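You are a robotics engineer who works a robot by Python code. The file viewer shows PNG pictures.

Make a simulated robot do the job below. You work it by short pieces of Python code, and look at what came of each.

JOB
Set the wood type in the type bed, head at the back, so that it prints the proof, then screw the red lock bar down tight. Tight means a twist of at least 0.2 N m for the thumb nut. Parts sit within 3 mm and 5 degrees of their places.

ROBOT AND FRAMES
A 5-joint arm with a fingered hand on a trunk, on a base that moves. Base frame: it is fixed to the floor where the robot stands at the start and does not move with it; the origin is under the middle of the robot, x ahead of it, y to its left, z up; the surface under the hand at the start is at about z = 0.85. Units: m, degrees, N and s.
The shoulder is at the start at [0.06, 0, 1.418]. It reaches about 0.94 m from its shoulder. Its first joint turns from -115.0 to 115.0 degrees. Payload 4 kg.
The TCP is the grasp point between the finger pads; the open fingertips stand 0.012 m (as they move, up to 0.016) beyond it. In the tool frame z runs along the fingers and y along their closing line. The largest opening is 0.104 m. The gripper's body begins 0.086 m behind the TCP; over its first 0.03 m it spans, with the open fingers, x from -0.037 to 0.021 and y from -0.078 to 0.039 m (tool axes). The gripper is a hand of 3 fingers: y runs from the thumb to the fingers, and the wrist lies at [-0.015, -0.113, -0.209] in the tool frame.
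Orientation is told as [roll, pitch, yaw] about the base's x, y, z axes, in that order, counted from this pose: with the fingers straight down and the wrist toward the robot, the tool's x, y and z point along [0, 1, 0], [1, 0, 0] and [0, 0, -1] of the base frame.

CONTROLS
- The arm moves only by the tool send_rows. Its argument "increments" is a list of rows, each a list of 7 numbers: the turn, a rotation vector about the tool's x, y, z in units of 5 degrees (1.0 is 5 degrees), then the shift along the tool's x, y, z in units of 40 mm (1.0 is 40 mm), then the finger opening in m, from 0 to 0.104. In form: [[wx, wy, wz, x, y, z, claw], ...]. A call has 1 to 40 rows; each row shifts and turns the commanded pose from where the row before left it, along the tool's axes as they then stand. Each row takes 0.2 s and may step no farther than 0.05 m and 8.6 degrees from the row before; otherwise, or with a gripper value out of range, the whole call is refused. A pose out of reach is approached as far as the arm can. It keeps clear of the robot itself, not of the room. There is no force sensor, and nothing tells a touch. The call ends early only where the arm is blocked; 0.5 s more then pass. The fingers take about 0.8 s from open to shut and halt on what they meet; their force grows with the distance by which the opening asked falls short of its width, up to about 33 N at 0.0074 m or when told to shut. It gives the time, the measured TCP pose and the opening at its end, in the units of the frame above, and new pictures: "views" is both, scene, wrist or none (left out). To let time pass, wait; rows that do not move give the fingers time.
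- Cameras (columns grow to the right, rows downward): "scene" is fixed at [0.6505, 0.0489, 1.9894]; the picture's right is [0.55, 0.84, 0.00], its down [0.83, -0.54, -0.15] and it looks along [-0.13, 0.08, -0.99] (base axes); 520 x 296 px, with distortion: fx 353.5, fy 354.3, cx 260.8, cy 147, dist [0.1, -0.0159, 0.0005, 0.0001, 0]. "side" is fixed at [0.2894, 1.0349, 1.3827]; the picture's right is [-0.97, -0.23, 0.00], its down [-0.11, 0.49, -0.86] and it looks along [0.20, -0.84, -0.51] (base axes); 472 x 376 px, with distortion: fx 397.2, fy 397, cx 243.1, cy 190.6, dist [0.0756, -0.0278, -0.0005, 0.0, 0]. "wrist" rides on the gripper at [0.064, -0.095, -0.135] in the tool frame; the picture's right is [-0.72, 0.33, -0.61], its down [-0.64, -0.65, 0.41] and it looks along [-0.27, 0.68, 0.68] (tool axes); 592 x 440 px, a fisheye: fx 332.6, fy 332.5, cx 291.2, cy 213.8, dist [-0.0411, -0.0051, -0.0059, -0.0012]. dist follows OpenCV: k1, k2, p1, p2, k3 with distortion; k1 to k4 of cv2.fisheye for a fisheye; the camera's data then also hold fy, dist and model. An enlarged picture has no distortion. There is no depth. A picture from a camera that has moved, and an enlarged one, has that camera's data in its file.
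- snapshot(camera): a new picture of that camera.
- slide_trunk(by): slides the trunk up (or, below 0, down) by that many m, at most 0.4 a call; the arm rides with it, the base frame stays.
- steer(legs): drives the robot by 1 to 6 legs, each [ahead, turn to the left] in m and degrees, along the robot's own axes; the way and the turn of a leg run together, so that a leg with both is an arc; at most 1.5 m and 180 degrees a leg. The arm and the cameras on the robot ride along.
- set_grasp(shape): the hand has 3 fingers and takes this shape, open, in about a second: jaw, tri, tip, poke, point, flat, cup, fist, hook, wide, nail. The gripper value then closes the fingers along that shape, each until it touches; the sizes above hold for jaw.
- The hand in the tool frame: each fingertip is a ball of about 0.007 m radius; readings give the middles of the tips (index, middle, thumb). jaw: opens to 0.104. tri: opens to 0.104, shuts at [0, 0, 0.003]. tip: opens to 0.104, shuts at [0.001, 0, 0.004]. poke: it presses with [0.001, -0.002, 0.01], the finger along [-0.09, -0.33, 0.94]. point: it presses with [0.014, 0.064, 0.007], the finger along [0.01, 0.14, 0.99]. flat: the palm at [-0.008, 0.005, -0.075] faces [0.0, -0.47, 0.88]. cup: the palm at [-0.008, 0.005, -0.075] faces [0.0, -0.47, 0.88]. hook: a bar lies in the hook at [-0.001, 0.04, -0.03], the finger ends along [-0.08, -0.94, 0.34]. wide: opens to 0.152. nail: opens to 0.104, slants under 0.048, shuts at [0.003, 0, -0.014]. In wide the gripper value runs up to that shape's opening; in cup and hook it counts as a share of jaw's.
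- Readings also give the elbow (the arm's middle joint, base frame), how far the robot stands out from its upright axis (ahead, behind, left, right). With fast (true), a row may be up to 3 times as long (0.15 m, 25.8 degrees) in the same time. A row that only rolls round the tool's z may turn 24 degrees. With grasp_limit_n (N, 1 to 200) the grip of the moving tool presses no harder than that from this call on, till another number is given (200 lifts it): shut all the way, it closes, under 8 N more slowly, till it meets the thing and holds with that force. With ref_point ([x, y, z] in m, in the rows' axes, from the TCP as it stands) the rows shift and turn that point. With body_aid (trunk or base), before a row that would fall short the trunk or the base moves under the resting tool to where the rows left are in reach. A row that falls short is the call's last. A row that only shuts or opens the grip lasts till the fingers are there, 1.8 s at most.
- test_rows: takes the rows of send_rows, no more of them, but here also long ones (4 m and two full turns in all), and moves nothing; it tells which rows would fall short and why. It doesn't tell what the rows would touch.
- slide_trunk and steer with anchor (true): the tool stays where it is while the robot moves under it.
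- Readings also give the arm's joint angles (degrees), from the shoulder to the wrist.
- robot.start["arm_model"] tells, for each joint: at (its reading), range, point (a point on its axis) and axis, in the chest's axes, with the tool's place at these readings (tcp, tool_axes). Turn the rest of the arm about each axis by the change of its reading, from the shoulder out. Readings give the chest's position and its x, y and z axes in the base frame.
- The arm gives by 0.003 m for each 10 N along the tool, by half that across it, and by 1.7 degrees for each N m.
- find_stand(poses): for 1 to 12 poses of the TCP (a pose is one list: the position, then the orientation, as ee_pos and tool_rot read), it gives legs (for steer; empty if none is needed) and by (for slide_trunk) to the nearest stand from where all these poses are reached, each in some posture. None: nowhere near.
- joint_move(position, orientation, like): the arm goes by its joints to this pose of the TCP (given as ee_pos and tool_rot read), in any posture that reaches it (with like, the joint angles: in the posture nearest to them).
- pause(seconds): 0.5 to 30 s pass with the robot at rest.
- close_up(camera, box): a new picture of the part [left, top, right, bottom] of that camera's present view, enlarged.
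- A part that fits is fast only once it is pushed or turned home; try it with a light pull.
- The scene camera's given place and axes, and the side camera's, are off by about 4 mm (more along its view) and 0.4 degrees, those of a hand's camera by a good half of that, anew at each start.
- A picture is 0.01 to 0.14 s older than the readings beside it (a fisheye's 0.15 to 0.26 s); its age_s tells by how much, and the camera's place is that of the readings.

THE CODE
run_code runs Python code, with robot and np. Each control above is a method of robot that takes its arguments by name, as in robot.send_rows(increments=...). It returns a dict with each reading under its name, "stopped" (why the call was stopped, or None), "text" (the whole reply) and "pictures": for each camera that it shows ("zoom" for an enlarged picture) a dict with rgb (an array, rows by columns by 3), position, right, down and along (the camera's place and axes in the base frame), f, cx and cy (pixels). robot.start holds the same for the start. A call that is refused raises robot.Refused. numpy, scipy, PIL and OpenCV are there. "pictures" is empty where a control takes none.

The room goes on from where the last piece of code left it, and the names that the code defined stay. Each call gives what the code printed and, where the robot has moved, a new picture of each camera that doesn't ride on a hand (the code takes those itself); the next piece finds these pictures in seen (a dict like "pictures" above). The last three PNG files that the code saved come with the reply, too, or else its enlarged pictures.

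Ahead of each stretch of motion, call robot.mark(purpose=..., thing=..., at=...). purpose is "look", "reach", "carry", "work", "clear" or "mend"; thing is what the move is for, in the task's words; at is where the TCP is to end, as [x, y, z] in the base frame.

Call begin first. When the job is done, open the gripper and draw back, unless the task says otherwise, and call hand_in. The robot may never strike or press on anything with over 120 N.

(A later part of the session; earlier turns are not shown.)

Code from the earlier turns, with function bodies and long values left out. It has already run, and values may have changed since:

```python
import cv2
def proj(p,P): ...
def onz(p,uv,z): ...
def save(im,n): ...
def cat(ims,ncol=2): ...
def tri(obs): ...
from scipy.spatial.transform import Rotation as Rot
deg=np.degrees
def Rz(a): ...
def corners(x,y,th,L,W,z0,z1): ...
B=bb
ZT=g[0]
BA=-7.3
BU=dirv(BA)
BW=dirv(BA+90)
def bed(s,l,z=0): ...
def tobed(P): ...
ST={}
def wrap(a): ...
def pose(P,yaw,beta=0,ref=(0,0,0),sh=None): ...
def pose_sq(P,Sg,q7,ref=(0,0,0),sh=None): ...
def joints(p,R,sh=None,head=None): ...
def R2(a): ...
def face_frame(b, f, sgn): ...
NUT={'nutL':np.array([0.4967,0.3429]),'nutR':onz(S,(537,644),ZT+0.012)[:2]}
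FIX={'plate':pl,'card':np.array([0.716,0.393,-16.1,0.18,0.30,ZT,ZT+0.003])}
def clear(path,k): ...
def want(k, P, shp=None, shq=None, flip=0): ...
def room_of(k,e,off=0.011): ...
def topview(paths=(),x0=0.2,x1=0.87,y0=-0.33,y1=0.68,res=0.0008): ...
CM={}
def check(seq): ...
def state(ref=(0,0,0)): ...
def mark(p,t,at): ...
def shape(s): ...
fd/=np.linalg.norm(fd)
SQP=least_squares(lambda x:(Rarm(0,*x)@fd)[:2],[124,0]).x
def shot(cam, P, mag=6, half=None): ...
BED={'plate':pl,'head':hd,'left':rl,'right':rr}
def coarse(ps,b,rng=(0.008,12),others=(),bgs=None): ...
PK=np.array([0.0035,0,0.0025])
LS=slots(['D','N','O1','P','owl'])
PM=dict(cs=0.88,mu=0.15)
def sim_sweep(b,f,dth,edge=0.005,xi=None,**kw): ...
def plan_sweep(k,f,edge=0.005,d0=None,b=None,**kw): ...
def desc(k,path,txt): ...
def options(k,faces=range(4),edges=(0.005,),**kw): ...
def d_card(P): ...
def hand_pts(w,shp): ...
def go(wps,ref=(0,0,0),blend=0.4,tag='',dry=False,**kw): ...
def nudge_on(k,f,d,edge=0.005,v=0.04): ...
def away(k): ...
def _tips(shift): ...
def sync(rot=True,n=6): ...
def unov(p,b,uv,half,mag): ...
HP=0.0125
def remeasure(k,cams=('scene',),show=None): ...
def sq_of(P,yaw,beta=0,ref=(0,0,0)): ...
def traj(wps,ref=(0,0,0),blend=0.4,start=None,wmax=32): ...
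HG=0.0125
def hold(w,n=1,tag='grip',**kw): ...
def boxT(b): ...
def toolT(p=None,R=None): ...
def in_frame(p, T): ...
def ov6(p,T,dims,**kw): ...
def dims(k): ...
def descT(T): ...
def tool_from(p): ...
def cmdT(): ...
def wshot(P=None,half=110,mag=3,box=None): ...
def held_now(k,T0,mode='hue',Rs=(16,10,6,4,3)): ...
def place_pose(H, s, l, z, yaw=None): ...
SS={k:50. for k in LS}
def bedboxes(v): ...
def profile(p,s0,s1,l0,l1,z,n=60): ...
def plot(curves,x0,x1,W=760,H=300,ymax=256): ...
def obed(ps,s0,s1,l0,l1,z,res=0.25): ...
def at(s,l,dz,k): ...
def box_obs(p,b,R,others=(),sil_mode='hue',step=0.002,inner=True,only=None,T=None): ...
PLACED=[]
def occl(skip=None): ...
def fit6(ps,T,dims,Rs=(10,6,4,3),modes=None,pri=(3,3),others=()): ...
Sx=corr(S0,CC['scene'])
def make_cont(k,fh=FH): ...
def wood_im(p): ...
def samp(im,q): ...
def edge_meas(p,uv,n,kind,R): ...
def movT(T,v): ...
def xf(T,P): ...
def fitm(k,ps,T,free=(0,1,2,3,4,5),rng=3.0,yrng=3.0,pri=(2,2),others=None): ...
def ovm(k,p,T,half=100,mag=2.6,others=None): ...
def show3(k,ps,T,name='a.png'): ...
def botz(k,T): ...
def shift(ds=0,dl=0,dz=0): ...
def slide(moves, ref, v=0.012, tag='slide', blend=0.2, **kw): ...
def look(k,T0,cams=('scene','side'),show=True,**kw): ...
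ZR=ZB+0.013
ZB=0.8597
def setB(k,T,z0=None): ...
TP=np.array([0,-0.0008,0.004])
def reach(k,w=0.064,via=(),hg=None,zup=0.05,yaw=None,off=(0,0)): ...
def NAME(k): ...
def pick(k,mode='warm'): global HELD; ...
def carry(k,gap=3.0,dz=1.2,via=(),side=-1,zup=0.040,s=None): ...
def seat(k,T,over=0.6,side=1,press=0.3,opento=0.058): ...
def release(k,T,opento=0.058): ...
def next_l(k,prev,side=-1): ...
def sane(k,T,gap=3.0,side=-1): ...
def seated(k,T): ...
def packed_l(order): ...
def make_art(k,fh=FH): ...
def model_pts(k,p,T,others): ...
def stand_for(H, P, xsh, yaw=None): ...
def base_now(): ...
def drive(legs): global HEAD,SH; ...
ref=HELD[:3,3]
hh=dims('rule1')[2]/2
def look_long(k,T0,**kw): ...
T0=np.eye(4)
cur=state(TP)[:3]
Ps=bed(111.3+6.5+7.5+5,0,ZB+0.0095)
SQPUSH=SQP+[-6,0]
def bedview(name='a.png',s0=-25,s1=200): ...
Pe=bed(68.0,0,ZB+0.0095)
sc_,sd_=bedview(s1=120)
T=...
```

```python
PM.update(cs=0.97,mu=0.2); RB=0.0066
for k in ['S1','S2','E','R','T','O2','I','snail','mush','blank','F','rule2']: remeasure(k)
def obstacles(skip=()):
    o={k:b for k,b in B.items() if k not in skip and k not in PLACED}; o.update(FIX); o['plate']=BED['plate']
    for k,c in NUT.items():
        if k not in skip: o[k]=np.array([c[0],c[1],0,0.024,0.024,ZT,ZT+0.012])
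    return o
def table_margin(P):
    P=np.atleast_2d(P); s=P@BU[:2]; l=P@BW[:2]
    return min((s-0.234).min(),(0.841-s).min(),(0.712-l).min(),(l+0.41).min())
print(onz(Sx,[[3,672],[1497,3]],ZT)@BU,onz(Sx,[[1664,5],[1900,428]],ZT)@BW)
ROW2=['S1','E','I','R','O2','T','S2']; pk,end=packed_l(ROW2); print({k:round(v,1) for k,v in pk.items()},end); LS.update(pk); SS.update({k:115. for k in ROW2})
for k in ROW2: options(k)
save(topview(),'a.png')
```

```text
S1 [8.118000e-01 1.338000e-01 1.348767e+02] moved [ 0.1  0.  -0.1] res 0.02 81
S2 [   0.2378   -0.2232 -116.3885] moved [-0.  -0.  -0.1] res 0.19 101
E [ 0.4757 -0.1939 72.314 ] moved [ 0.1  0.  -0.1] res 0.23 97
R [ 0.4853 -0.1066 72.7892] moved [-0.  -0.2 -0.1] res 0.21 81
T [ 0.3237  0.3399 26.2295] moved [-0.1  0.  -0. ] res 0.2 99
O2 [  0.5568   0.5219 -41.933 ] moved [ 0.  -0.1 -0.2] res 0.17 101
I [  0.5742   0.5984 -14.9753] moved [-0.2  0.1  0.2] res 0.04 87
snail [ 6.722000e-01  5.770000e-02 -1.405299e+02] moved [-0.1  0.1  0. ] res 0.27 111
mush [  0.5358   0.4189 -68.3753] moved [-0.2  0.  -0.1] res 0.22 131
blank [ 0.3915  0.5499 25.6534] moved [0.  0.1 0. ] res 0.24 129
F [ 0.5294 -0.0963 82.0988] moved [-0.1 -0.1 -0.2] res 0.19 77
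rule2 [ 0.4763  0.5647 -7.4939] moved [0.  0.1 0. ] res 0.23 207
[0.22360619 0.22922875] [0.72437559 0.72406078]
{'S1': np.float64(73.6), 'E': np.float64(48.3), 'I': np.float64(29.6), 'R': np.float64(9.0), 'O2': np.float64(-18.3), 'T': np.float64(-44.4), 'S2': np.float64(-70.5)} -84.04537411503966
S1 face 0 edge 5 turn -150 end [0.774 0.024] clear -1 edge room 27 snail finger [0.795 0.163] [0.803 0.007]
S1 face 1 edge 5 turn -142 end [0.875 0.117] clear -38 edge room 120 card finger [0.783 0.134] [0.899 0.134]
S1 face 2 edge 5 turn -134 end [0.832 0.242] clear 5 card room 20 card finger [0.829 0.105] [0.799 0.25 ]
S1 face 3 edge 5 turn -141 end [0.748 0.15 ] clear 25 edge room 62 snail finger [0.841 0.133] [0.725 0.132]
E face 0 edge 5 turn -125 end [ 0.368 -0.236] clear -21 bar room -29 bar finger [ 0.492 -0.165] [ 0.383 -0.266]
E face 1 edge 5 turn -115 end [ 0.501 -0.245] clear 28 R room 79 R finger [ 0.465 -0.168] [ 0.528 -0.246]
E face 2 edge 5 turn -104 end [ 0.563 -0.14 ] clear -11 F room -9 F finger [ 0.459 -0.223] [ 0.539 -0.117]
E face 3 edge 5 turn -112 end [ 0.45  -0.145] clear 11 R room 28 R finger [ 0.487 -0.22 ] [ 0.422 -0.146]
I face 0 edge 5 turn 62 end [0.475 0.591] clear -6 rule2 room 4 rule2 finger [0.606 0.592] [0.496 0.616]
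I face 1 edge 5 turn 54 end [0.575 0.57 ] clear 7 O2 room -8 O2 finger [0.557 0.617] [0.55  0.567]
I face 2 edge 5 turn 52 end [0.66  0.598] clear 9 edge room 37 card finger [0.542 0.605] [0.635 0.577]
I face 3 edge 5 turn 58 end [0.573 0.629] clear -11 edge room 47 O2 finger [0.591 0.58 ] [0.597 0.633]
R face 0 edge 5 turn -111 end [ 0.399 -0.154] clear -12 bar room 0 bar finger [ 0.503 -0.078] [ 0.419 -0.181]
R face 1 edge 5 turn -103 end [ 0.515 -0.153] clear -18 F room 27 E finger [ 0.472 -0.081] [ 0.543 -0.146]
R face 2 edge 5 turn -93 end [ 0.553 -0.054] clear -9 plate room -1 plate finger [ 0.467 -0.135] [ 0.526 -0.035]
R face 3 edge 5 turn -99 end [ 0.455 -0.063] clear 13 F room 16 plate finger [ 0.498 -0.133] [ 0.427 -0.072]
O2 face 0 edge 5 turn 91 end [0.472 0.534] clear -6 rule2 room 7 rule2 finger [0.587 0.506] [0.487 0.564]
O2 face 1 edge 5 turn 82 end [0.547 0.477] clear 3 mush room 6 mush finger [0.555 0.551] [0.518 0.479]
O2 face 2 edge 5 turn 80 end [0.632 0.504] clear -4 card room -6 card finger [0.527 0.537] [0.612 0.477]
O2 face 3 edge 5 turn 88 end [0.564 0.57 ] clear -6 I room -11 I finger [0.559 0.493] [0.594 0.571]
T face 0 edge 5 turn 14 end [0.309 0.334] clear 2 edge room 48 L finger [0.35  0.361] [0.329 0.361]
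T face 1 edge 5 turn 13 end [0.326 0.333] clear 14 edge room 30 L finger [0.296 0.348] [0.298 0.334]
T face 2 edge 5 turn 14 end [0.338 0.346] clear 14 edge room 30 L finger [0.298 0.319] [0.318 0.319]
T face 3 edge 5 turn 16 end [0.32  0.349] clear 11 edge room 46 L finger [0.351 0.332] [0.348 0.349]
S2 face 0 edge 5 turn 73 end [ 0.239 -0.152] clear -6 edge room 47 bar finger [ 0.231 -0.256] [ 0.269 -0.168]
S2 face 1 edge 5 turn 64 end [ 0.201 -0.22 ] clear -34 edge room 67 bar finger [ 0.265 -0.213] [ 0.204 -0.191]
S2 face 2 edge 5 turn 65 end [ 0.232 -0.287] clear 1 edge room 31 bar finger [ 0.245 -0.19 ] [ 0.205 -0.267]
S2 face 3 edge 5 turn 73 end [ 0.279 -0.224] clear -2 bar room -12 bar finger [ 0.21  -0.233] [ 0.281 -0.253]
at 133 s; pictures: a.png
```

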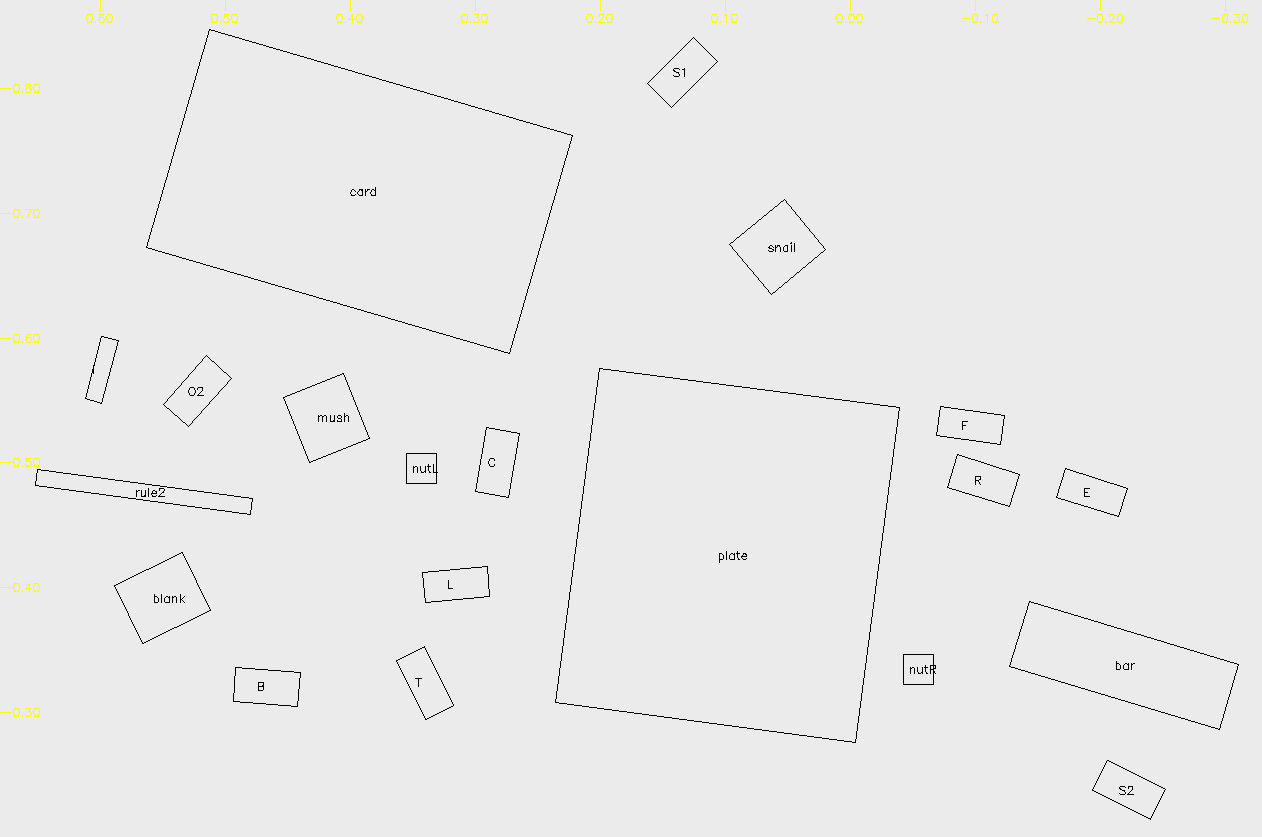

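```python
def table_margin(P):
    P=np.atleast_2d(P); s=P@BU[:2]; l=P@BW[:2]
    return min((s-0.227).min(),(0.841-s).min(),(0.723-l).min(),(l+0.41).min())
def pick_clear(e):
    p,R=pose(np.r_[e[:2],ZT+HG],e[2],0,TP); H,r=hand_pts(0.064,'tip'); return min((d_card(p+[0,0,dz]+H@R.T)-r).min() for dz in (0,0.05))
def options2(k,firsts=(30,45,60),minc=0.008,minr=0.008,**kw):
    d=wrap(want(k,B[k][:2],**kw)-B[k][2])
    for f1 in range(4):
        for a in firsts:
            p1=sim_sweep(B[k],f1,np.sign(d)*a)
            if clear(p1,k)[0]<minc: continue
            for f2 in range(4):
                if f2==f1: continue
                p2=plan_sweep(k,f2,b=p1[-1][0],**kw)[0]; p=p1+p2
                if clear(p,k)[0]>minc and room_of(k,p[-1][0])[0]>minr and pick_clear(p[-1][0])>0.012: desc(k,p,'faces %d(%d) %d hop %.0f card %.0f'%(f1,a,f2,1000*np.linalg.norm(p1[-1][1]-p2[0][1]),1000*pick_clear(p[-1][0])))
LS.update({k:v-1.3 for k,v in pk.items()})
for ed in (0.003,0.005,0.008,0.012):
    p_,d=plan_sweep('S1',3,ed); desc('S1',p_,'edge %g card %.0f'%(ed,1000*pick_clear(p_[-1][0])))
options2('S1',(80,100,115)); options2('S2',(25,40),0.005); options2('O2',(45,60))
```

```text
S1 edge 0.003 card 1 turn -141 end [0.753 0.149] clear 25 edge room 64 snail finger [0.842 0.132] [0.728 0.131]
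S1 edge 0.005 card 1 turn -141 end [0.748 0.15 ] clear 25 edge room 62 snail finger [0.841 0.133] [0.725 0.132]
S1 edge 0.008 card 4 turn -141 end [0.739 0.152] clear 25 edge room 59 snail finger [0.839 0.135] [0.719 0.134]
S1 edge 0.012 card 13 turn -140 end [0.722 0.156] clear 25 edge room 58 snail finger [0.836 0.138] [0.706 0.138]
S1 faces 3(80) 1 hop 58 card 44 turn -145 end [0.79 0.09] clear 25 edge room 55 snail finger [0.841 0.133] [0.814 0.106]
S1 faces 3(100) 0 hop 55 card 44 turn -144 end [0.717 0.11 ] clear 14 snail room 14 snail finger [0.841 0.133] [0.748 0.096]
S1 faces 3(100) 1 hop 58 card 33 turn -144 end [0.769 0.104] clear 25 edge room 48 snail finger [0.841 0.133] [0.793 0.121]
S1 faces 3(115) 0 hop 55 card 28 turn -143 end [0.725 0.127] clear 25 edge room 32 snail finger [0.841 0.133] [0.757 0.114]
S1 faces 3(115) 1 hop 58 card 25 turn -143 end [0.758 0.119] clear 25 edge room 48 snail finger [0.841 0.133] [0.782 0.136]
S2 faces 0(40) 2 hop 67 card 472 turn 72 end [ 0.26  -0.215] clear 17 edge room 9 bar finger [ 0.231 -0.256] [ 0.231 -0.198]
S2 faces 0(40) 3 hop 31 card 444 turn 75 end [ 0.27  -0.177] clear 17 edge room 10 bar finger [ 0.231 -0.256] [ 0.272 -0.206]
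S2 faces 1(25) 3 hop 58 card 475 turn 71 end [ 0.251 -0.212] clear 7 edge room 19 bar finger [ 0.265 -0.213] [ 0.251 -0.241]
S2 faces 2(25) 3 hop 55 card 493 turn 69 end [ 0.253 -0.242] clear 14 edge room 9 bar finger [ 0.245 -0.19 ] [ 0.252 -0.271]
S2 faces 2(40) 3 hop 55 card 509 turn 67 end [ 0.241 -0.258] clear 9 edge room 16 bar finger [ 0.245 -0.19 ] [ 0.24  -0.287]
S2 faces 3(25) 0 hop 31 card 462 turn 71 end [ 0.243 -0.183] clear 9 edge room 35 bar finger [ 0.21  -0.233] [ 0.272 -0.2  ]
S2 faces 3(40) 0 hop 31 card 467 turn 71 end [ 0.25 -0.2 ] clear 13 bar room 23 bar finger [ 0.21  -0.233] [ 0.28  -0.217]
S2 faces 3(40) 1 hop 58 card 493 turn 69 end [ 0.244 -0.235] clear 17 edge room 20 bar finger [ 0.21  -0.233] [ 0.245 -0.206]
O2 faces 1(45) 2 hop 31 card 45 turn 83 end [0.581 0.506] clear 18 mush room 22 mush finger [0.555 0.551] [0.562 0.478]
O2 faces 1(45) 3 hop 58 card 93 turn 86 end [0.538 0.523] clear 24 mush room 31 rule2 finger [0.555 0.551] [0.567 0.523]
O2 faces 1(60) 0 hop 55 card 98 turn 84 end [0.52  0.482] clear 17 mush room 19 mush finger [0.555 0.551] [0.538 0.51 ]
O2 faces 1(60) 2 hop 31 card 58 turn 83 end [0.566 0.497] clear 10 mush room 17 mush finger [0.555 0.551] [0.547 0.469]
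O2 faces 1(60) 3 hop 58 card 87 turn 85 end [0.538 0.504] clear 23 mush room 32 mush finger [0.555 0.551] [0.567 0.503]
O2 faces 2(45) 0 hop 67 card 63 turn 83 end [0.558 0.491] clear 12 mush room 14 mush finger [0.527 0.537] [0.577 0.519]
O2 faces 2(45) 1 hop 31 card 19 turn 80 end [0.6   0.478] clear 19 card room 11 mush finger [0.527 0.537] [0.571 0.481]
O2 faces 2(45) 3 hop 55 card 40 turn 83 end [0.592 0.521] clear 21 card room 38 mush finger [0.527 0.537] [0.621 0.52 ]
O2 faces 2(60) 0 hop 67 card 31 turn 81 end [0.591 0.492] clear 10 card room 11 mush finger [0.527 0.537] [0.611 0.519]
O2 faces 3(45) 0 hop 31 card 107 turn 88 end [0.528 0.535] clear 18 I room 20 rule2 finger [0.559 0.493] [0.544 0.564]
O2 faces 3(45) 1 hop 58 card 56 turn 84 end [0.575 0.522] clear 26 I room 32 I finger [0.559 0.493] [0.546 0.523]
O2 faces 3(45) 2 hop 55 card 34 turn 85 end [0.611 0.553] clear 19 I room 31 card finger [0.559 0.493] [0.593 0.525]
O2 faces 3(60) 1 hop 58 card 61 turn 86 end [0.576 0.539] clear 11 I room 14 I finger [0.559 0.493] [0.547 0.539]
at 133 s; pictures: none, as the robot has not moved
```

```python
PK=np.array([0.0028,0.0005,0.003])
def nudge(k,f,d,via=(),back=0.005,edge=0.005,zup=0.045,leave=None,v=0.04,lv=0.002,minc=0.004):
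    b=B[k]; path=sim_sweep(b,f,d,edge); c=clear(path,k); assert c[0]>minc,c
    n=R2(b[2])@face_frame(b,f,np.sign(d))[0]; z=ZT+HP
    pts=[np.r_[q,z] for q in [path[0][1]-n*back]+[fp for _,fp in path[::4]]+[path[-1][1]]]
    cur=state(PK)[:3]; w=[]
    if cur[2]<ZT+0.03:
        c2=cur+(np.r_[leave,0]*lv if leave is not None else 0); w+=[(c2+[0,0,0.003],None,None,0.04),(np.r_[c2[:2],ZT+zup],None,None,0.1)]
    w+=[(np.r_[q[:2],ZT+zup+0.008],SQP,None,0.2) for q in via]+[(np.r_[pts[0][:2],ZT+zup],SQP,None,0.2 if np.linalg.norm(pts[0]-cur)>0.1 else 0.1),(pts[0]+[0,0,0.012],None,None,0.08),(pts[0],None,None,0.05)]
    s1=traj(w,PK,0.4); check(s1); mark('reach',NAME(k),pts[0]); go(w,ref=PK,tag='to '+k)
    mark('work','turn %s upright'%NAME(k),pts[-1]); go([(q,None,None,v) for q in pts[1:]],ref=PK,blend=0.3,tag=k+' nudge')
    return path
def after(k,path,show='a.png',side=True,**kw):
    g=path[-1][0]; ctr=corners(*g).mean(0); ps=[wshot(ctr),shot('scene',ctr)]+([shot('side',ctr)] if side else []); oth=[b for j,b in B.items() if j!=k and np.linalg.norm(b[:2]-g[:2])<0.3]
    b=coarse(ps,g,(0.008,10),oth); T=boxT(b)
    Tf,v_,e=fitm(k,ps[1:],T,free=(0,1,5),rng=2,yrng=3,pri=(3,3),others=oth); Tw,vw,ew=fitm(k,ps[:1],T,free=(0,1,5),rng=2,yrng=3,pri=(3,3),others=oth)
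    good=sum(n for n,_ in e)>=90; T=Tf if good else Tw; setB(k,T,ZT); B[k][2]=g[2]+wrap(B[k][2]-g[2])
    yw=deg(np.arctan2(Tw[1,0],Tw[0,0])); tipw=ST['p']+ST['R']@ST['tips'][0]
    print(k,'plan',g[:3].round(3),'seen',B[k][:3].round(4),'fixed' if good else 'wrist',e,'wrist yaw %.1f'%yw,ew,'| to turn %.1f'%wrap(want(k,B[k][:2],**kw)-B[k][2]),'room',room_of(k,B[k]),'ball',((tipw[:2]-B[k][:2])@R2(B[k][2])*1000).round(1))
    save(cat([ovm(k,p,T,*((240,0.75) if p.get('cam')=='wrist' else (90,2.0)),others=oth) for p in ps],3),show)
    return wrap(want(k,B[k][:2],**kw)-B[k][2])
path=nudge('S1',3,-55,via=[(0.62,0.09)],leave=-BU[:2],lv=0.007,zup=0.056,back=0.004)
after('S1',path,side=False)
path=nudge_on('S1',3,(134.9-100)-B['S1'][2]); after('S1',path,side=False)
```

```text
clear card/wall/camera [0.016 0.014 0.081] rows 18
to S1 t 137.4 tcp [0.8415 0.1326 0.8665] err mm [-0.3 -0.6  0. ] deg [ 0.34  0.1  -0.02] w 0.0 
clear card/wall/camera [0.045 0.016 0.09 ] rows 10
S1 nudge t 139.8 tcp [0.7962 0.0921 0.8661] err mm [-1.4  0.6 -0.4] deg [0.25 0.1  0.05] w 0.0 
S1 plan [ 0.784  0.118 79.877] seen [ 0.7829  0.1199 81.6982] fixed [(119, 0.21)] wrist yaw 82.6 [(245, 0.3)] | to turn -89.7 room (np.float64(0.06399101182002423), 'card') ball [-22.7 -18.6]
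S1 nudge t 141.6 tcp [0.7497 0.0981 0.8678] err mm [ 0.3 -0.3  1.3] deg [0.23 0.   0.09] w 0.0 
S1 plan [ 0.757  0.13  34.9  ] seen [ 0.7582  0.1296 36.6975] fixed [(162, 0.28)] wrist yaw 37.9 [(251, 0.15)] | to turn -44.2 room (np.float64(0.042464471738589395), 'snail') ball [-22.6 -19.2]
at 142 s; pictures: scene, side, a.png
```

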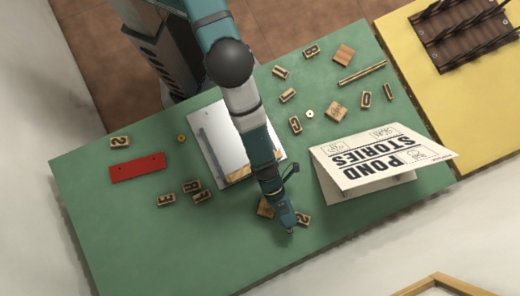

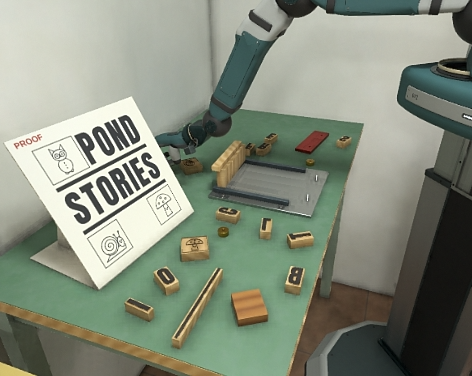

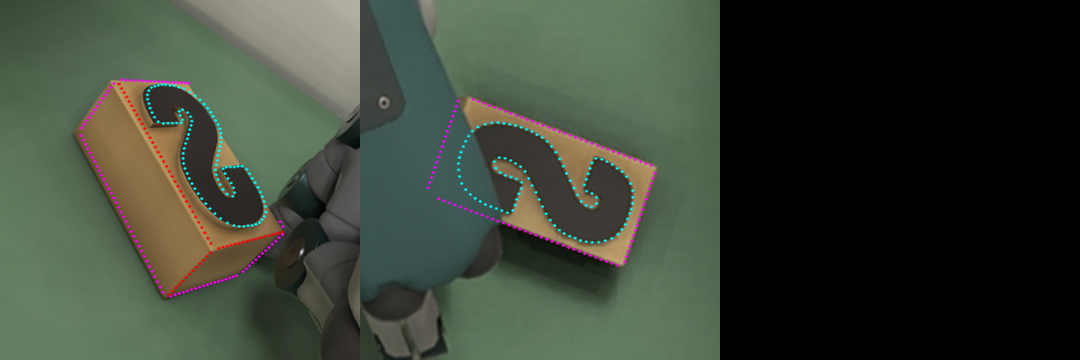

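```python
sd_=shot('side',bed(30,0,ZB+0.025),half=45); sc_=shot('scene',bed(30,0,ZB+0.02),half=42)
w=wshot(box=(0,150,450,440),mag=2)
save(cat([sd_['rgb'],sc_['rgb']],2),'a.png'); save(robot.snapshot(camera='wrist')['pictures']['wrist']['rgb'],'b.png')
save(cv2.resize(shot('side',bed(20,40,ZB+0.03))['rgb'],None,fx=2,fy=2,interpolation=cv2.INTER_CUBIC),'c.png')
```

```text
at 142 s; pictures: a.png, b.png, c.png
```

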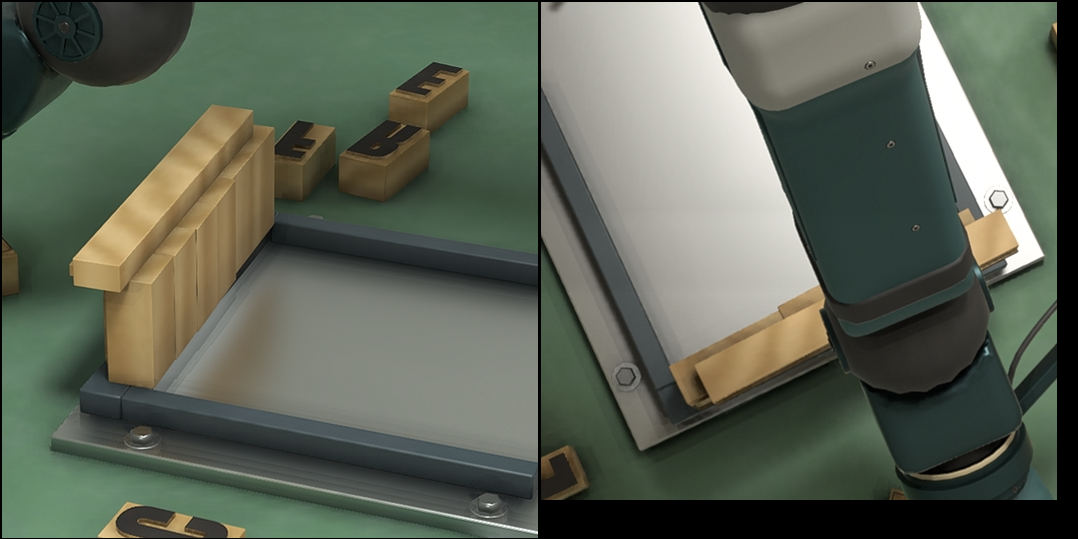

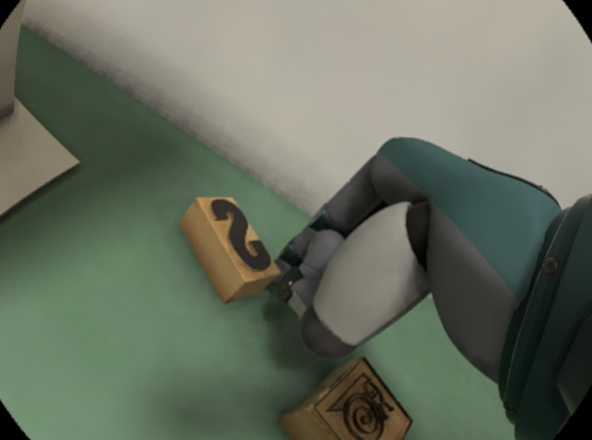

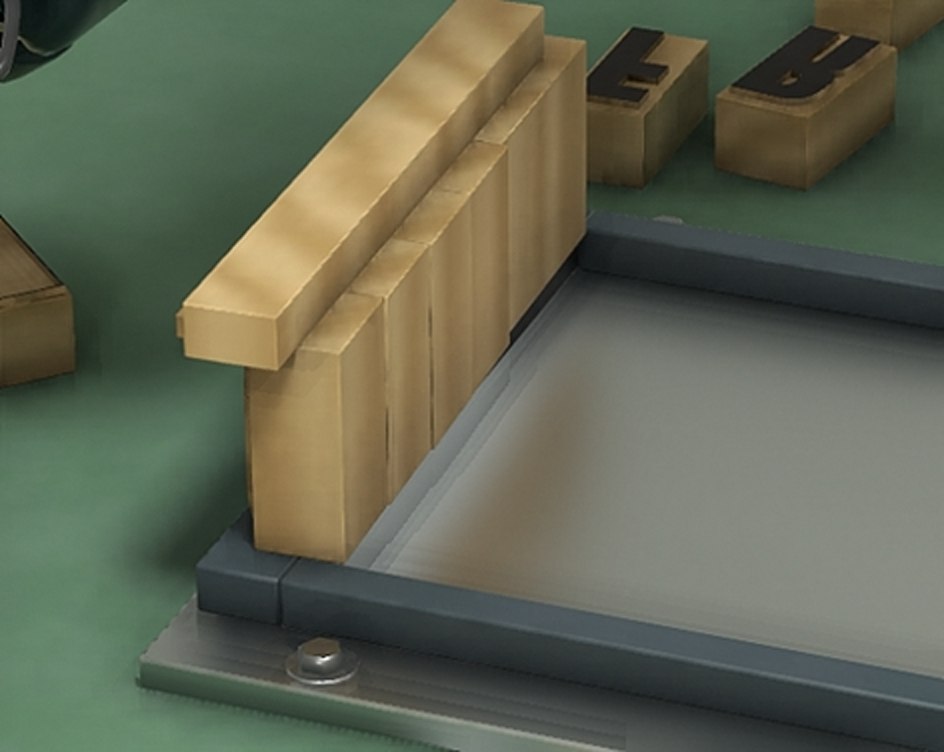

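```python
def standT(k,s,l,z,yaw=0):
    # stood on its head end, face looking away from the robot
    T=np.eye(4); T[:3,:3]=Rz(BA+yaw)@Rot.from_euler('y',90,degrees=True).as_matrix(); T[:3,3]=bed(s,l,z); return T
sd_=shot('side',bed(10,0,ZB+0.035),half=36); sc_=shot('scene',bed(0,0,ZB+0.04),half=42)
c=shot('side',bed(20,40,ZB+0.03))
for nm,uv,z in [('D near-left bottom',(346,561),ZR),('D far-left bottom',(254,549),ZR),('D near-left top',(341,351),ZR+0.052),('N near-left top',(381,297),ZR+0.052),('P near right top',(507,145),ZR+0.052),('owl near right top',(585,41),ZR+0.052),('owl near right bottom',(585,235),ZR),
   ('rule near-left top',(275,318),ZR+0.065),('rule far-left top',(184,306),ZR+0.065),('rule near-left bottom',(278,370),ZR+0.052),('rule near-right top',(543,7),ZR+0.065)]:
    print(nm,tobed(onz(c,np.array(uv)/2-0.25,z)).round(1))
save(np.hstack([obed(sc_,-45,35,-110,115,ZR+0.052,0.2)]),'a.png'); save(np.hstack([obed(sc_,-45,35,-110,115,ZR+0.065,0.2)]),'b.png')
```

```text
D near-left bottom [10.3 85.8]
D far-left bottom [-10.6  88. ]
D near-left top [10.7 86.6]
N near-left top [ 9. 60.]
P near right top [  6.6 -22.5]
owl near right top [  2.9 -84.8]
owl near right bottom [  3.2 -84.7]
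rule near-left top [  1.9 100.7]
rule far-left top [-18.2 102.3]
rule near-left bottom [ 1.6 99.3]
rule near-right top [ -3.2 -72.3]
at 142 s; pictures: a.png, b.png
```

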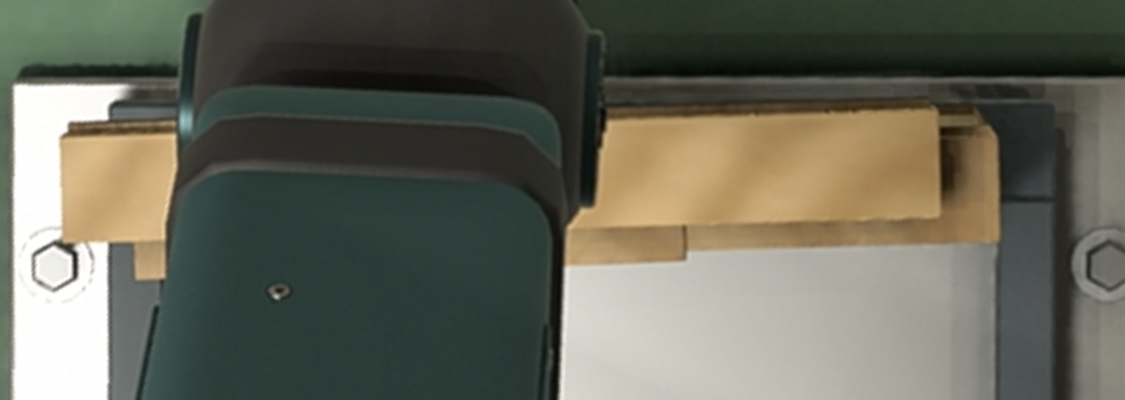

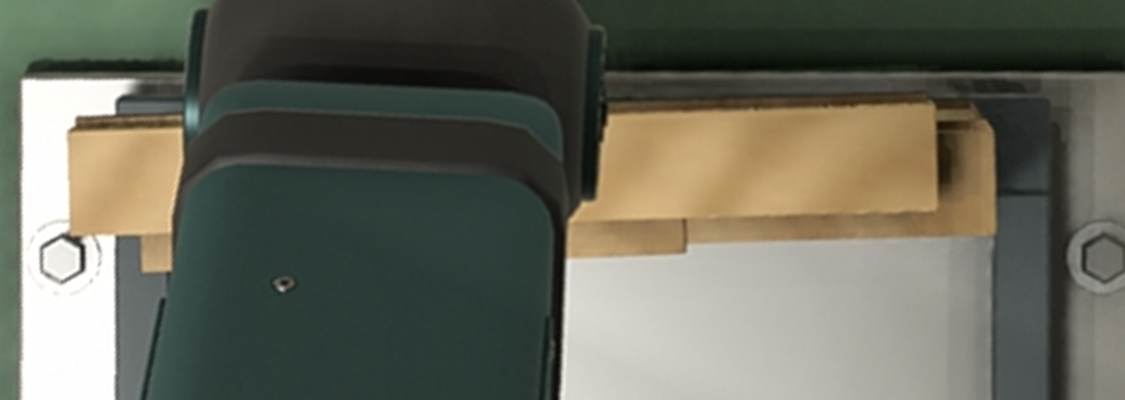

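```python
def poke_pts():
    t=np.array([0.003,0.0005,0.003]); P=[(t,0.007),(t-0.015*fd,0.0085),(t-0.027*fd,0.007),(t-0.040*fd,0.009),(t-0.06*fd,0.009),(t-0.085*fd,0.012)]
    P+=[([-0.016,0.028,-0.035],0.009),([-0.015,0.016,-0.033],0.0075),([-0.013,0.003,-0.032],0.009),([-0.016,0.028,-0.06],0.01),([0.0106,-0.0206,-0.029],0.009),([0.013,-0.036,-0.037],0.009),([0.015,-0.052,-0.046],0.012),([0.015,-0.05,-0.07],0.016)]
    P+=[([0.064,-0.095,-0.135],0.026),([-0.015,-0.113,-0.209],0.05),([0.0,-0.07,-0.15],0.04),([0,-0.03,-0.115],0.03)]
    return np.array([np.array(p,float) for p,r in P]),np.array([r for p,r in P])
def sbox(s0,s1,l0,l1,z0,z1): c=bed((s0+s1)/2,(l0+l1)/2); return np.array([c[0],c[1],BA,(s1-s0)/1000,(l1-l0)/1000,z0,z1])
def d_box3(P,b):
    q=np.abs(np.c_[(P[:,:2]-b[:2])@R2(b[2]),P[:,2]-(b[5]+b[6])/2])-np.r_[b[3:5],b[6]-b[5]]/2
    return np.linalg.norm(np.maximum(q,0),axis=1)+np.minimum(q.max(1),0)
STACK=[sbox(-13,10.8,58,88,ZR,ZR+0.052),sbox(-17,9,-23,60,ZR,ZR+0.052),sbox(-20,3.5,-85,-21,ZR,ZR+0.052),sbox(-26,2,-73,101.5,ZR+0.052,ZR+0.065)]
def dense(seq,n=4):
    out=[]; p0,R0_=CM['p'],CM['R']
    for p,R,w in seq:
        rv=Rot.from_matrix(R0_.T@R).as_rotvec()
        out+=[(p0+(p-p0)*t,R0_@Rot.from_rotvec(rv*t).as_matrix(),w) for t in np.arange(1,n+1)/n]; p0,R0_=p,R
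    return out
def gap_to(seq,boxes,skip=0):
    H,r=poke_pts() if ST['r']['shape']=='poke' else hand_pts(seq[-1][2],'tip'); best=(9,None)
    for p,R,w in dense(seq):
        P=p+H@R.T
        for j,b in enumerate(boxes):
            d=(d_box3(P,b)-r)[skip:]
            if d.min()<best[0]: best=(round(float(d.min()),4),int(d.argmin())+skip,j)
    return best
GUARD=[STACK]
_go=go
def go(wps,ref=(0,0,0),blend=0.4,tag='',dry=False,guard=0.008,**kw):
    if GUARD and guard is not None:
        g_=gap_to(traj(wps,ref,blend),GUARD[0]); 
        if g_[0]<0.02 or dry: print('gap to stack',g_)
        assert dry or g_[0]>guard
    return _go(wps,ref,blend,tag,dry,**kw)
p_,d=plan_sweep('S1',1); desc('S1',p_,'card %.0f'%(1000*pick_clear(p_[-1][0])))
path=nudge('S1',1,d-0.8,leave=away('S1'),lv=0.004,zup=0.04); after('S1',path,side=False)
```

```text
S1 card 32 turn -46 end [0.77  0.105] clear 52 snail room 48 snail finger [0.763 0.158] [0.794 0.121]
clear card/wall/camera [0.   0.1  0.09] rows 10
Traceback (most recent call last):
  File "code73", line 35, in <module>
    path=nudge('S1',1,d-0.8,leave=away('S1'),lv=0.004,zup=0.04); after('S1',path,side=False)
  File "code70", line 11, in nudge
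    s1=traj(w,PK,0.4); check(s1); mark('reach',NAME(k),pts[0]); go(w,ref=PK,tag='to '+k)
                                                                ~~^^^^^^^^^^^^^^^^^^^^^^
  File "code73", line 33, in go
    return _go(wps,ref,blend,tag,dry,**kw)
  File "code25", line 22, in go
    assert min(c[:2])>0.004 and c[2]>0.026
           ^^^^^^^^^^^^^^^^^^^^^^^^^^^^^^^
AssertionError
at 142 s; pictures: none, as the robot has not moved
```

```python
PM.update(cs=1.05)
p_,d=plan_sweep('S1',0,0.005); desc('S1',p_,'card %.0f'%(1000*pick_clear(p_[-1][0])))
path=nudge('S1',0,-26,leave=away('S1'),lv=0.004,zup=0.042,edge=0.005,back=0.004); d=after('S1',path,side=False)
```

```text
S1 card 50 turn -47 end [0.708 0.106] clear 5 snail room 10 snail finger [0.789 0.142] [0.738 0.092]
clear card/wall/camera [0.006 0.066 0.09 ] rows 10
to S1 t 143.9 tcp [0.7895 0.1411 0.8657] err mm [-1.2 -0.8 -0.8] deg [-0.05  0.07  0.13] w 0.0 
clear card/wall/camera [0.011 0.068 0.09 ] rows 8
S1 nudge t 145.8 tcp [0.7632 0.106  0.8665] err mm [-0.6 -0.5  0. ] deg [-0.16  0.    0.22] w 0.0 
S1 plan [ 0.732  0.111 10.697] seen [0.7319 0.1135 9.452 ] wrist [(3, 0.16)] wrist yaw 9.5 [(183, 0.16)] | to turn -18.5 room (np.float64(0.016880270971664356), 'snail') ball [ 31.9 -10.3]
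at 146 s; pictures: scene, side, a.png
```

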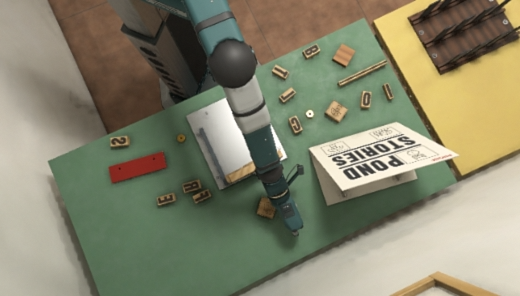

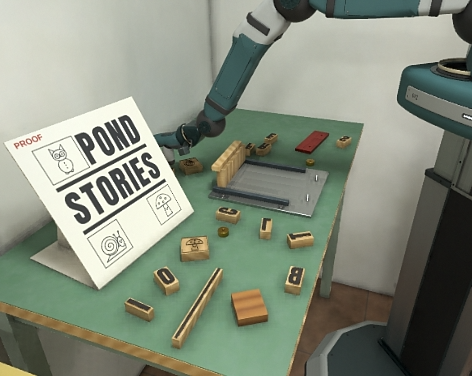

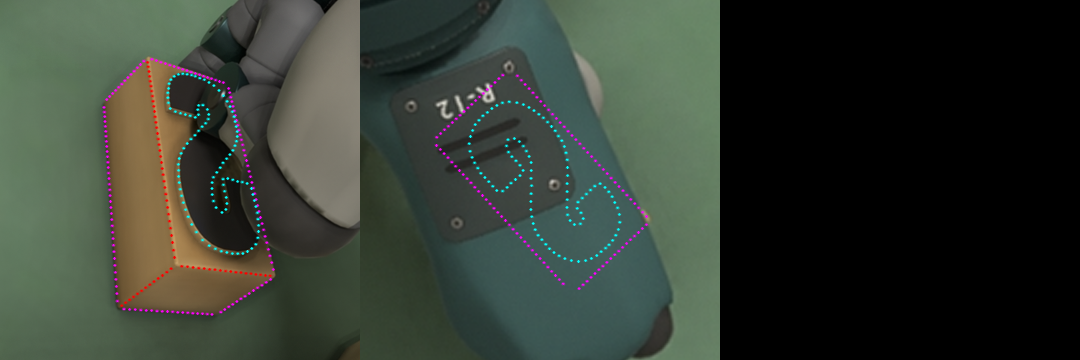

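```python
PM.update(cs=1.02)
path=nudge_on('S1',0,-18.5,0.005); d=after('S1',path,side=False)
H_,r_=poke_pts(); env=[b for k,b in B.items() if k in('C','L','T')]+[sbox(0,184,87,99,ZB,ZR),sbox(-25,245,-121,121,ZT,ZB),sbox(214,226,49,61,ZB,ZB+0.018)]
for Sg in (95,100,105,110):
    for q7 in (6,-6,-18):
        for h in (0.024,0.030):
            P=bed(5.5,88+7-2.5,ZR+h); p,R=pose_sq(P,Sg,q7,PK)
            print(Sg,q7,h,'stack',gap_to.__globals__['np'].round([min((d_box3(p+H_@R.T,b)-r_)[2:].min() for b in STACK),min((d_box3(p+H_@R.T,b)-r_)[1] for b in STACK),min((d_box3(p+H_@R.T,b)-r_).min() for b in env)],4),joints(p,R).round(0))
```

```text
S1 nudge t 147.3 tcp [0.7395 0.0923 0.865 ] err mm [-0.6 -0.9 -1.5] deg [-0.1  -0.11  0.03] w 0.0 
S1 plan [ 0.711  0.109 -9.048] seen [ 0.7121  0.1102 -8.6608] wrist [(58, 0.18)] wrist yaw -8.7 [(228, 0.21)] | to turn -0.9 room (np.float64(0.013132078692629745), 'snail') ball [ 31.3 -10.8]
95 6 0.024 stack [ 0.0018 -0.0036  0.0077] [  41.   84.  115. -104.    6.]
95 6 0.03 stack [ 0.0019 -0.0036  0.0136] [  41.   83.  116. -104.    6.]
95 -6 0.024 stack [ 0.0048 -0.0012  0.0046] [  40.   84.  115. -104.   -6.]
95 -6 0.03 stack [ 0.0049 -0.0012  0.0106] [  40.   83.  116. -104.   -6.]
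95 -18 0.024 stack [0.0063 0.0011 0.0026] [  39.   83.  116. -104.  -18.]
95 -18 0.03 stack [0.0085 0.0011 0.0086] [  39.   82.  117. -104.  -18.]
100 6 0.024 stack [ 0.0001 -0.0039  0.0138] [ 41.  81. 117. -98.   6.]
100 6 0.03 stack [ 0.0006 -0.0039  0.0197] [ 41.  80. 118. -98.   6.]
100 -6 0.024 stack [ 0.0021 -0.0014  0.0109] [ 40.  80. 118. -98.  -6.]
100 -6 0.03 stack [ 0.0039 -0.0014  0.0169] [ 40.  79. 119. -98.  -6.]
100 -18 0.024 stack [0.0034 0.001  0.0089] [ 39.  80. 118. -98. -18.]
100 -18 0.03 stack [0.0077 0.001  0.0149] [ 39.  79. 119. -98. -18.]
105 6 0.024 stack [-0.0027 -0.0039  0.017 ] [ 41.  77. 119. -92.   6.]
105 6 0.03 stack [-0.0003 -0.0039  0.023 ] [ 41.  76. 120. -91.   6.]
105 -6 0.024 stack [-0.0004 -0.0014  0.017 ] [ 40.  76. 120. -91.  -6.]
105 -6 0.03 stack [ 0.0032 -0.0014  0.023 ] [ 40.  75. 121. -91.  -6.]
105 -18 0.024 stack [0.0012 0.001  0.0152] [ 39.  76. 120. -91. -18.]
105 -18 0.03 stack [0.0062 0.001  0.0212] [ 39.  75. 121. -91. -18.]
110 6 0.024 stack [-0.005  -0.0039  0.017 ] [ 41.  74. 121. -85.   6.]
110 6 0.03 stack [-0.0007 -0.0039  0.023 ] [ 41.  72. 122. -84.   6.]
110 -6 0.024 stack [-0.0015 -0.0013  0.017 ] [ 40.  73. 121. -84.  -6.]
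110 -6 0.03 stack [ 0.0028 -0.0013  0.023 ] [ 40.  72. 122. -84.  -6.]
110 -18 0.024 stack [0.0002 0.0011 0.0169] [ 39.  72. 121. -84. -18.]
110 -18 0.03 stack [0.0036 0.0011 0.0229] [ 39.  71. 122. -84. -18.]
at 147 s; pictures: scene, side, a.png
```

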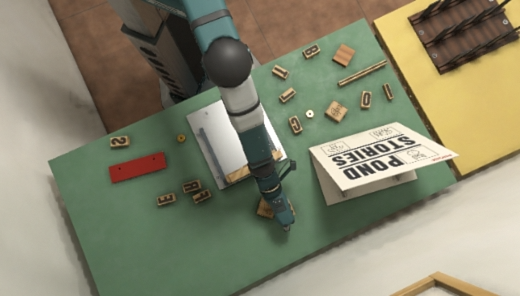

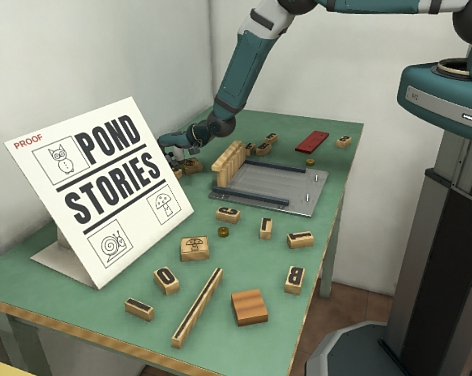

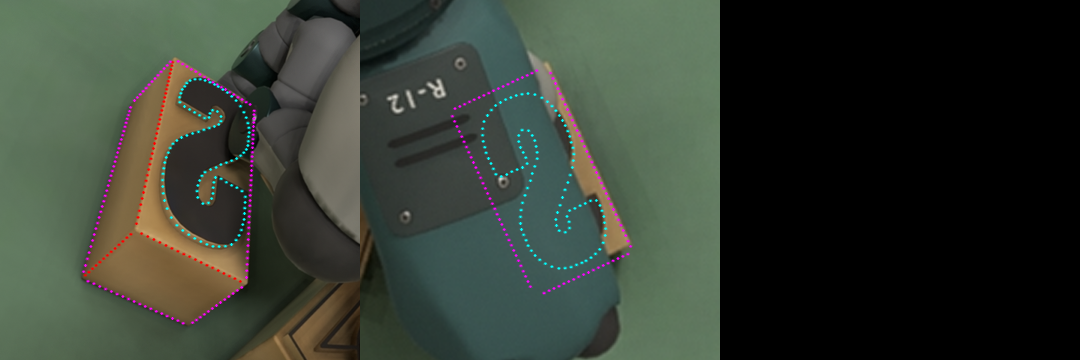

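```python
SQL=np.array([100.,-22.]); cur=state(PK)[:3]; c2=cur+np.r_[away('S1'),0]*0.006
Pa=bed(40,102,ZR+0.029); mark('mend','tipped first line',Pa)
go([(c2,None,None,0.02),(np.r_[c2[:2],ZT+0.05],None,None,0.08),(np.array([0.66,0.09,0.972]),None,None,0.15),(np.array([0.50,0.12,0.972]),None,None,0.15),(bed(55,98,0.945),SQL,None,0.12),(Pa,None,None,0.08)],ref=PK,tag='before stack')
sd_=shot('side',bed(25,60,ZB+0.04),half=40); sc_=shot('scene',bed(10,0,ZB+0.04),half=42); w=wshot(box=(120,100,420,400))
def spheres(p,ctr,half,mag,n=14,T=None):
    H,r=poke_pts(); c=proj(p,ctr); M=np.array([[mag,0,-mag*(c[0]-half)],[0,mag,-mag*(c[1]-half)]],float); im=cv2.warpAffine(p['rgb'],M,(int(2*half*mag),int(2*half*mag)),flags=cv2.INTER_CUBIC)
    for P,rr in zip(xf(cmdT(),H)[:n],r):
        q=proj(p,P)*mag+M[:,2]; cv2.circle(im,(int(q[0]),int(q[1])),int(rr*p['f']/((P-p['position'])@p['along'])*mag),(255,0,255),1,cv2.LINE_AA)
    return im
save(cat([spheres(sd_,Pa+[0,0,0.015],170,2.1),spheres(sc_,Pa,170,2.1)],2),'a.png'); save(obed(sc_,-45,35,-110,115,ZR+0.052,0.2),'b.png'); print(ST['tips'])
```

```text
before stack t 152.7 tcp [0.5076 0.1884 0.9038] err mm [ 0.3 -0.   1.1] deg [ 0.08 -0.01  0.11] w 0.0 
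[[ 0.0027  0.0002  0.0031]
 [-0.0091 -0.0031 -0.0471]
 [ 0.0057 -0.0037 -0.0407]]
at 153 s; pictures: scene, side, a.png, b.png
```

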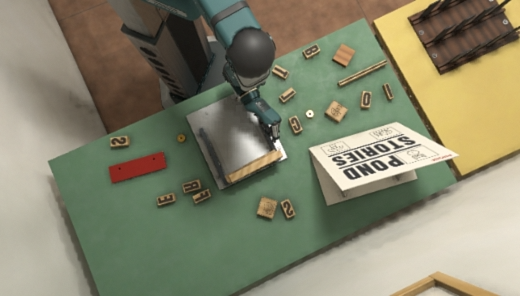

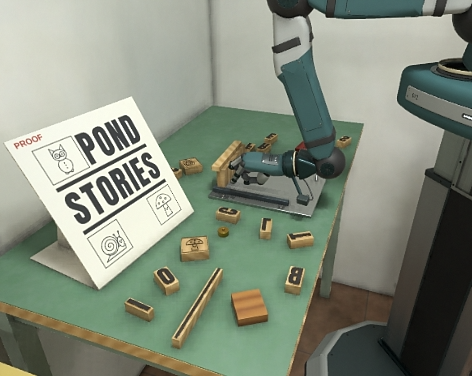

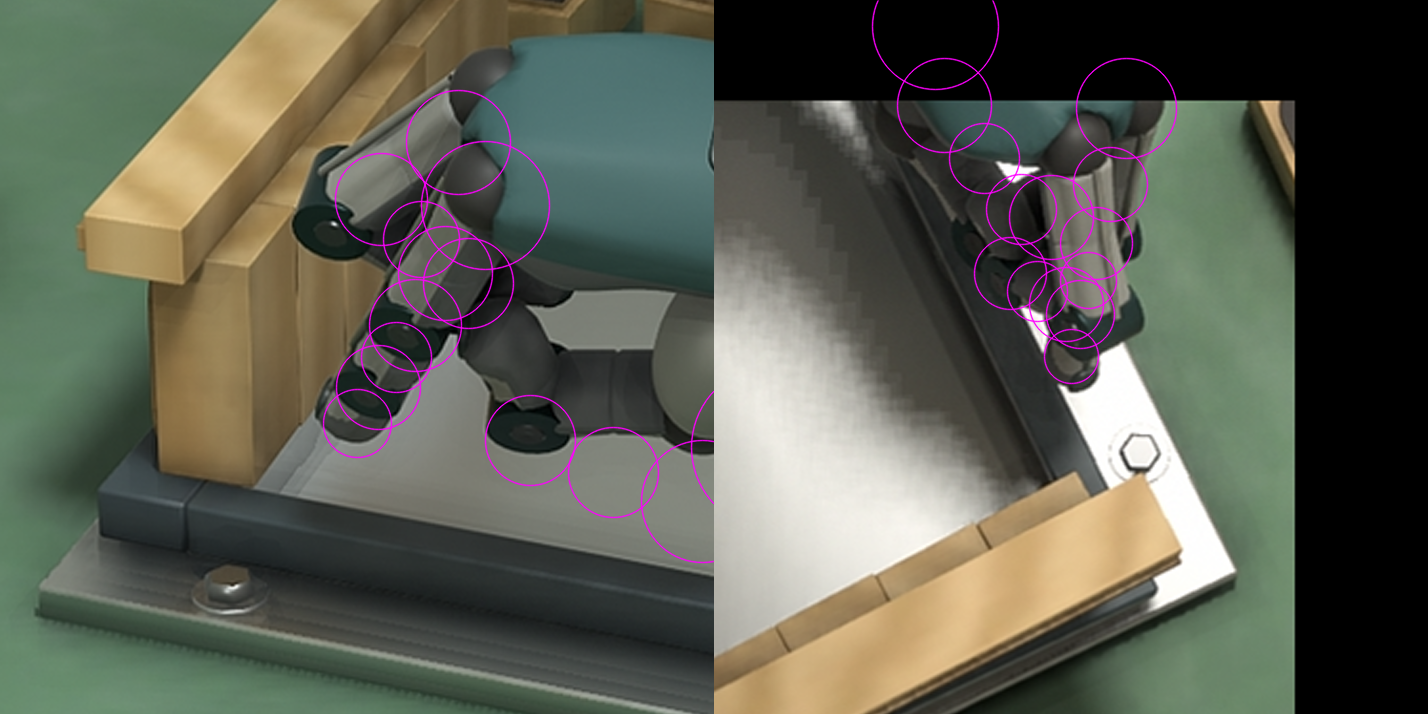

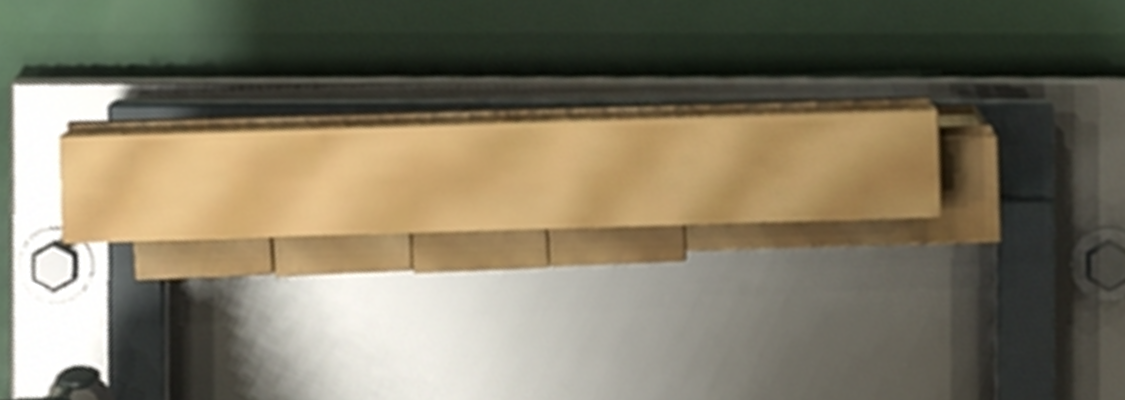

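```python
def uns(p,ctr,uv,half=170,mag=2.1): return proj(p,ctr)-half+np.array(uv)/mag
for nm,a_,b_ in (('mid PIP',(335,205),(1103-714,322)),('index tip',(355,410),(1075-714,366)),('mid MCP',(482,80),(1075-714,145))):
    X,e=tri([(sd_,uns(sd_,Pa+[0,0,0.015],a_)),(sc_,uns(sc_,Pa,b_))]); print(nm,tobed(X).round(1),round((X[2]-ZR)*1000,1),np.round(e,4),'tool',(CM['R'].T@(X-CM['p'])).round(4))
    if nm=='mid PIP': MP=CM['R'].T@(X-CM['p'])
    if nm=='mid MCP': MM=CM['R'].T@(X-CM['p'])
def poke_pts():
    t=np.array([0.003,0.0005,0.003]); P=[(t,0.007),(t-0.015*fd,0.0085),(t-0.027*fd,0.007),(t-0.040*fd,0.009),(t-0.06*fd,0.009),(t-0.085*fd,0.012)]
    MD=np.array([-0.013,0.008,-0.034])
    P+=[(MP,0.0095),((MP+MD)/2,0.0075),(MD,0.009),((MP+MM)/2,0.009),([0.0106,-0.0206,-0.029],0.009),([0.013,-0.033,-0.04],0.009),([0.015,-0.045,-0.052],0.012),([0.015,-0.045,-0.07],0.016)]
    P+=[([0.064,-0.095,-0.135],0.026),([-0.015,-0.113,-0.209],0.05),([0.0,-0.07,-0.15],0.04),([0,-0.03,-0.115],0.03)]
    return np.array([np.array(p,float) for p,r in P]),np.array([r for p,r in P])
H_,r_=poke_pts()
for Sg,q7 in ((100,-22),(94,-22),(100,-35),(94,-35)):
    for h in (0.029,0.034,0.038):
        P=bed(5.5,88+7-2.5,ZR+h); p,R=pose_sq(P,Sg,q7,PK); dd=np.array([d_box3(p+H_@R.T,b)-r_ for b in STACK]).min(0); de=np.array([d_box3(p+H_@R.T,b)-r_ for b in env]).min(0)
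        print(Sg,q7,h,(dd[1:10]*1000).round(0),'env',de.min().round(4),de.argmin(),joints(p,R).round(0))
```

```text
mid PIP [ 37.5 106.8] 79.6 [0.0002 0.0002] tool [-0.0118  0.0356 -0.0308]
index tip [ 38.1 101.3] 31.1 [0.001 0.001] tool [0.0011 0.0029 0.003 ]
mid MCP [ 72.  115.1] 115.9 [0.0006 0.0006] tool [-0.0124  0.0375 -0.0815]
100 -22 0.029 [ 2.  9. 13. 26. 46.  5.  6. 10. 28.] env 0.0219 12 [ 38.  79. 119. -98. -22.]
100 -22 0.034 [ 2.  8. 13. 28. 49. 10.  9. 13. 33.] env 0.0269 12 [ 38.  78. 120. -98. -22.]
100 -22 0.038 [ 2.  8. 14. 31. 51. 14. 12. 15. 36.] env 0.0309 12 [ 38.  77. 120. -98. -22.]
94 -22 0.029 [ 2. 10. 16. 30. 48.  6. 10. 11. 31.] env 0.0142 14 [  38.   83.  116. -105.  -22.]
94 -22 0.034 [ 2. 10. 16. 31. 51. 11. 12. 14. 35.] env 0.0187 14 [  38.   82.  117. -105.  -22.]
94 -22 0.038 [ 2. 11. 16. 33. 53. 15. 15. 17. 38.] env 0.0223 14 [  38.   82.  117. -105.  -22.]
100 -35 0.029 [ 4. 11. 17. 31. 49.  5.  6. 11. 29.] env 0.0156 14 [ 37.  79. 119. -98. -35.]
100 -35 0.034 [ 4. 10. 17. 32. 51.  9.  9. 14. 33.] env 0.0205 14 [ 37.  78. 120. -98. -35.]
100 -35 0.038 [ 3. 10. 17. 33. 53. 13. 12. 16. 36.] env 0.0241 14 [ 37.  77. 120. -98. -35.]
94 -35 0.029 [ 4. 13. 19. 34. 52.  6. 10. 13. 31.] env -0.0011 14 [  37.   83.  116. -105.  -35.]
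94 -35 0.034 [ 4. 12. 19. 34. 54. 10. 12. 15. 35.] env 0.0035 14 [  37.   82.  117. -105.  -35.]
94 -35 0.038 [ 4. 12. 19. 35. 56. 14. 14. 18. 38.] env 0.0072 14 [  37.   82.  117. -105.  -35.]
at 153 s; pictures: none, as the robot has not moved
```

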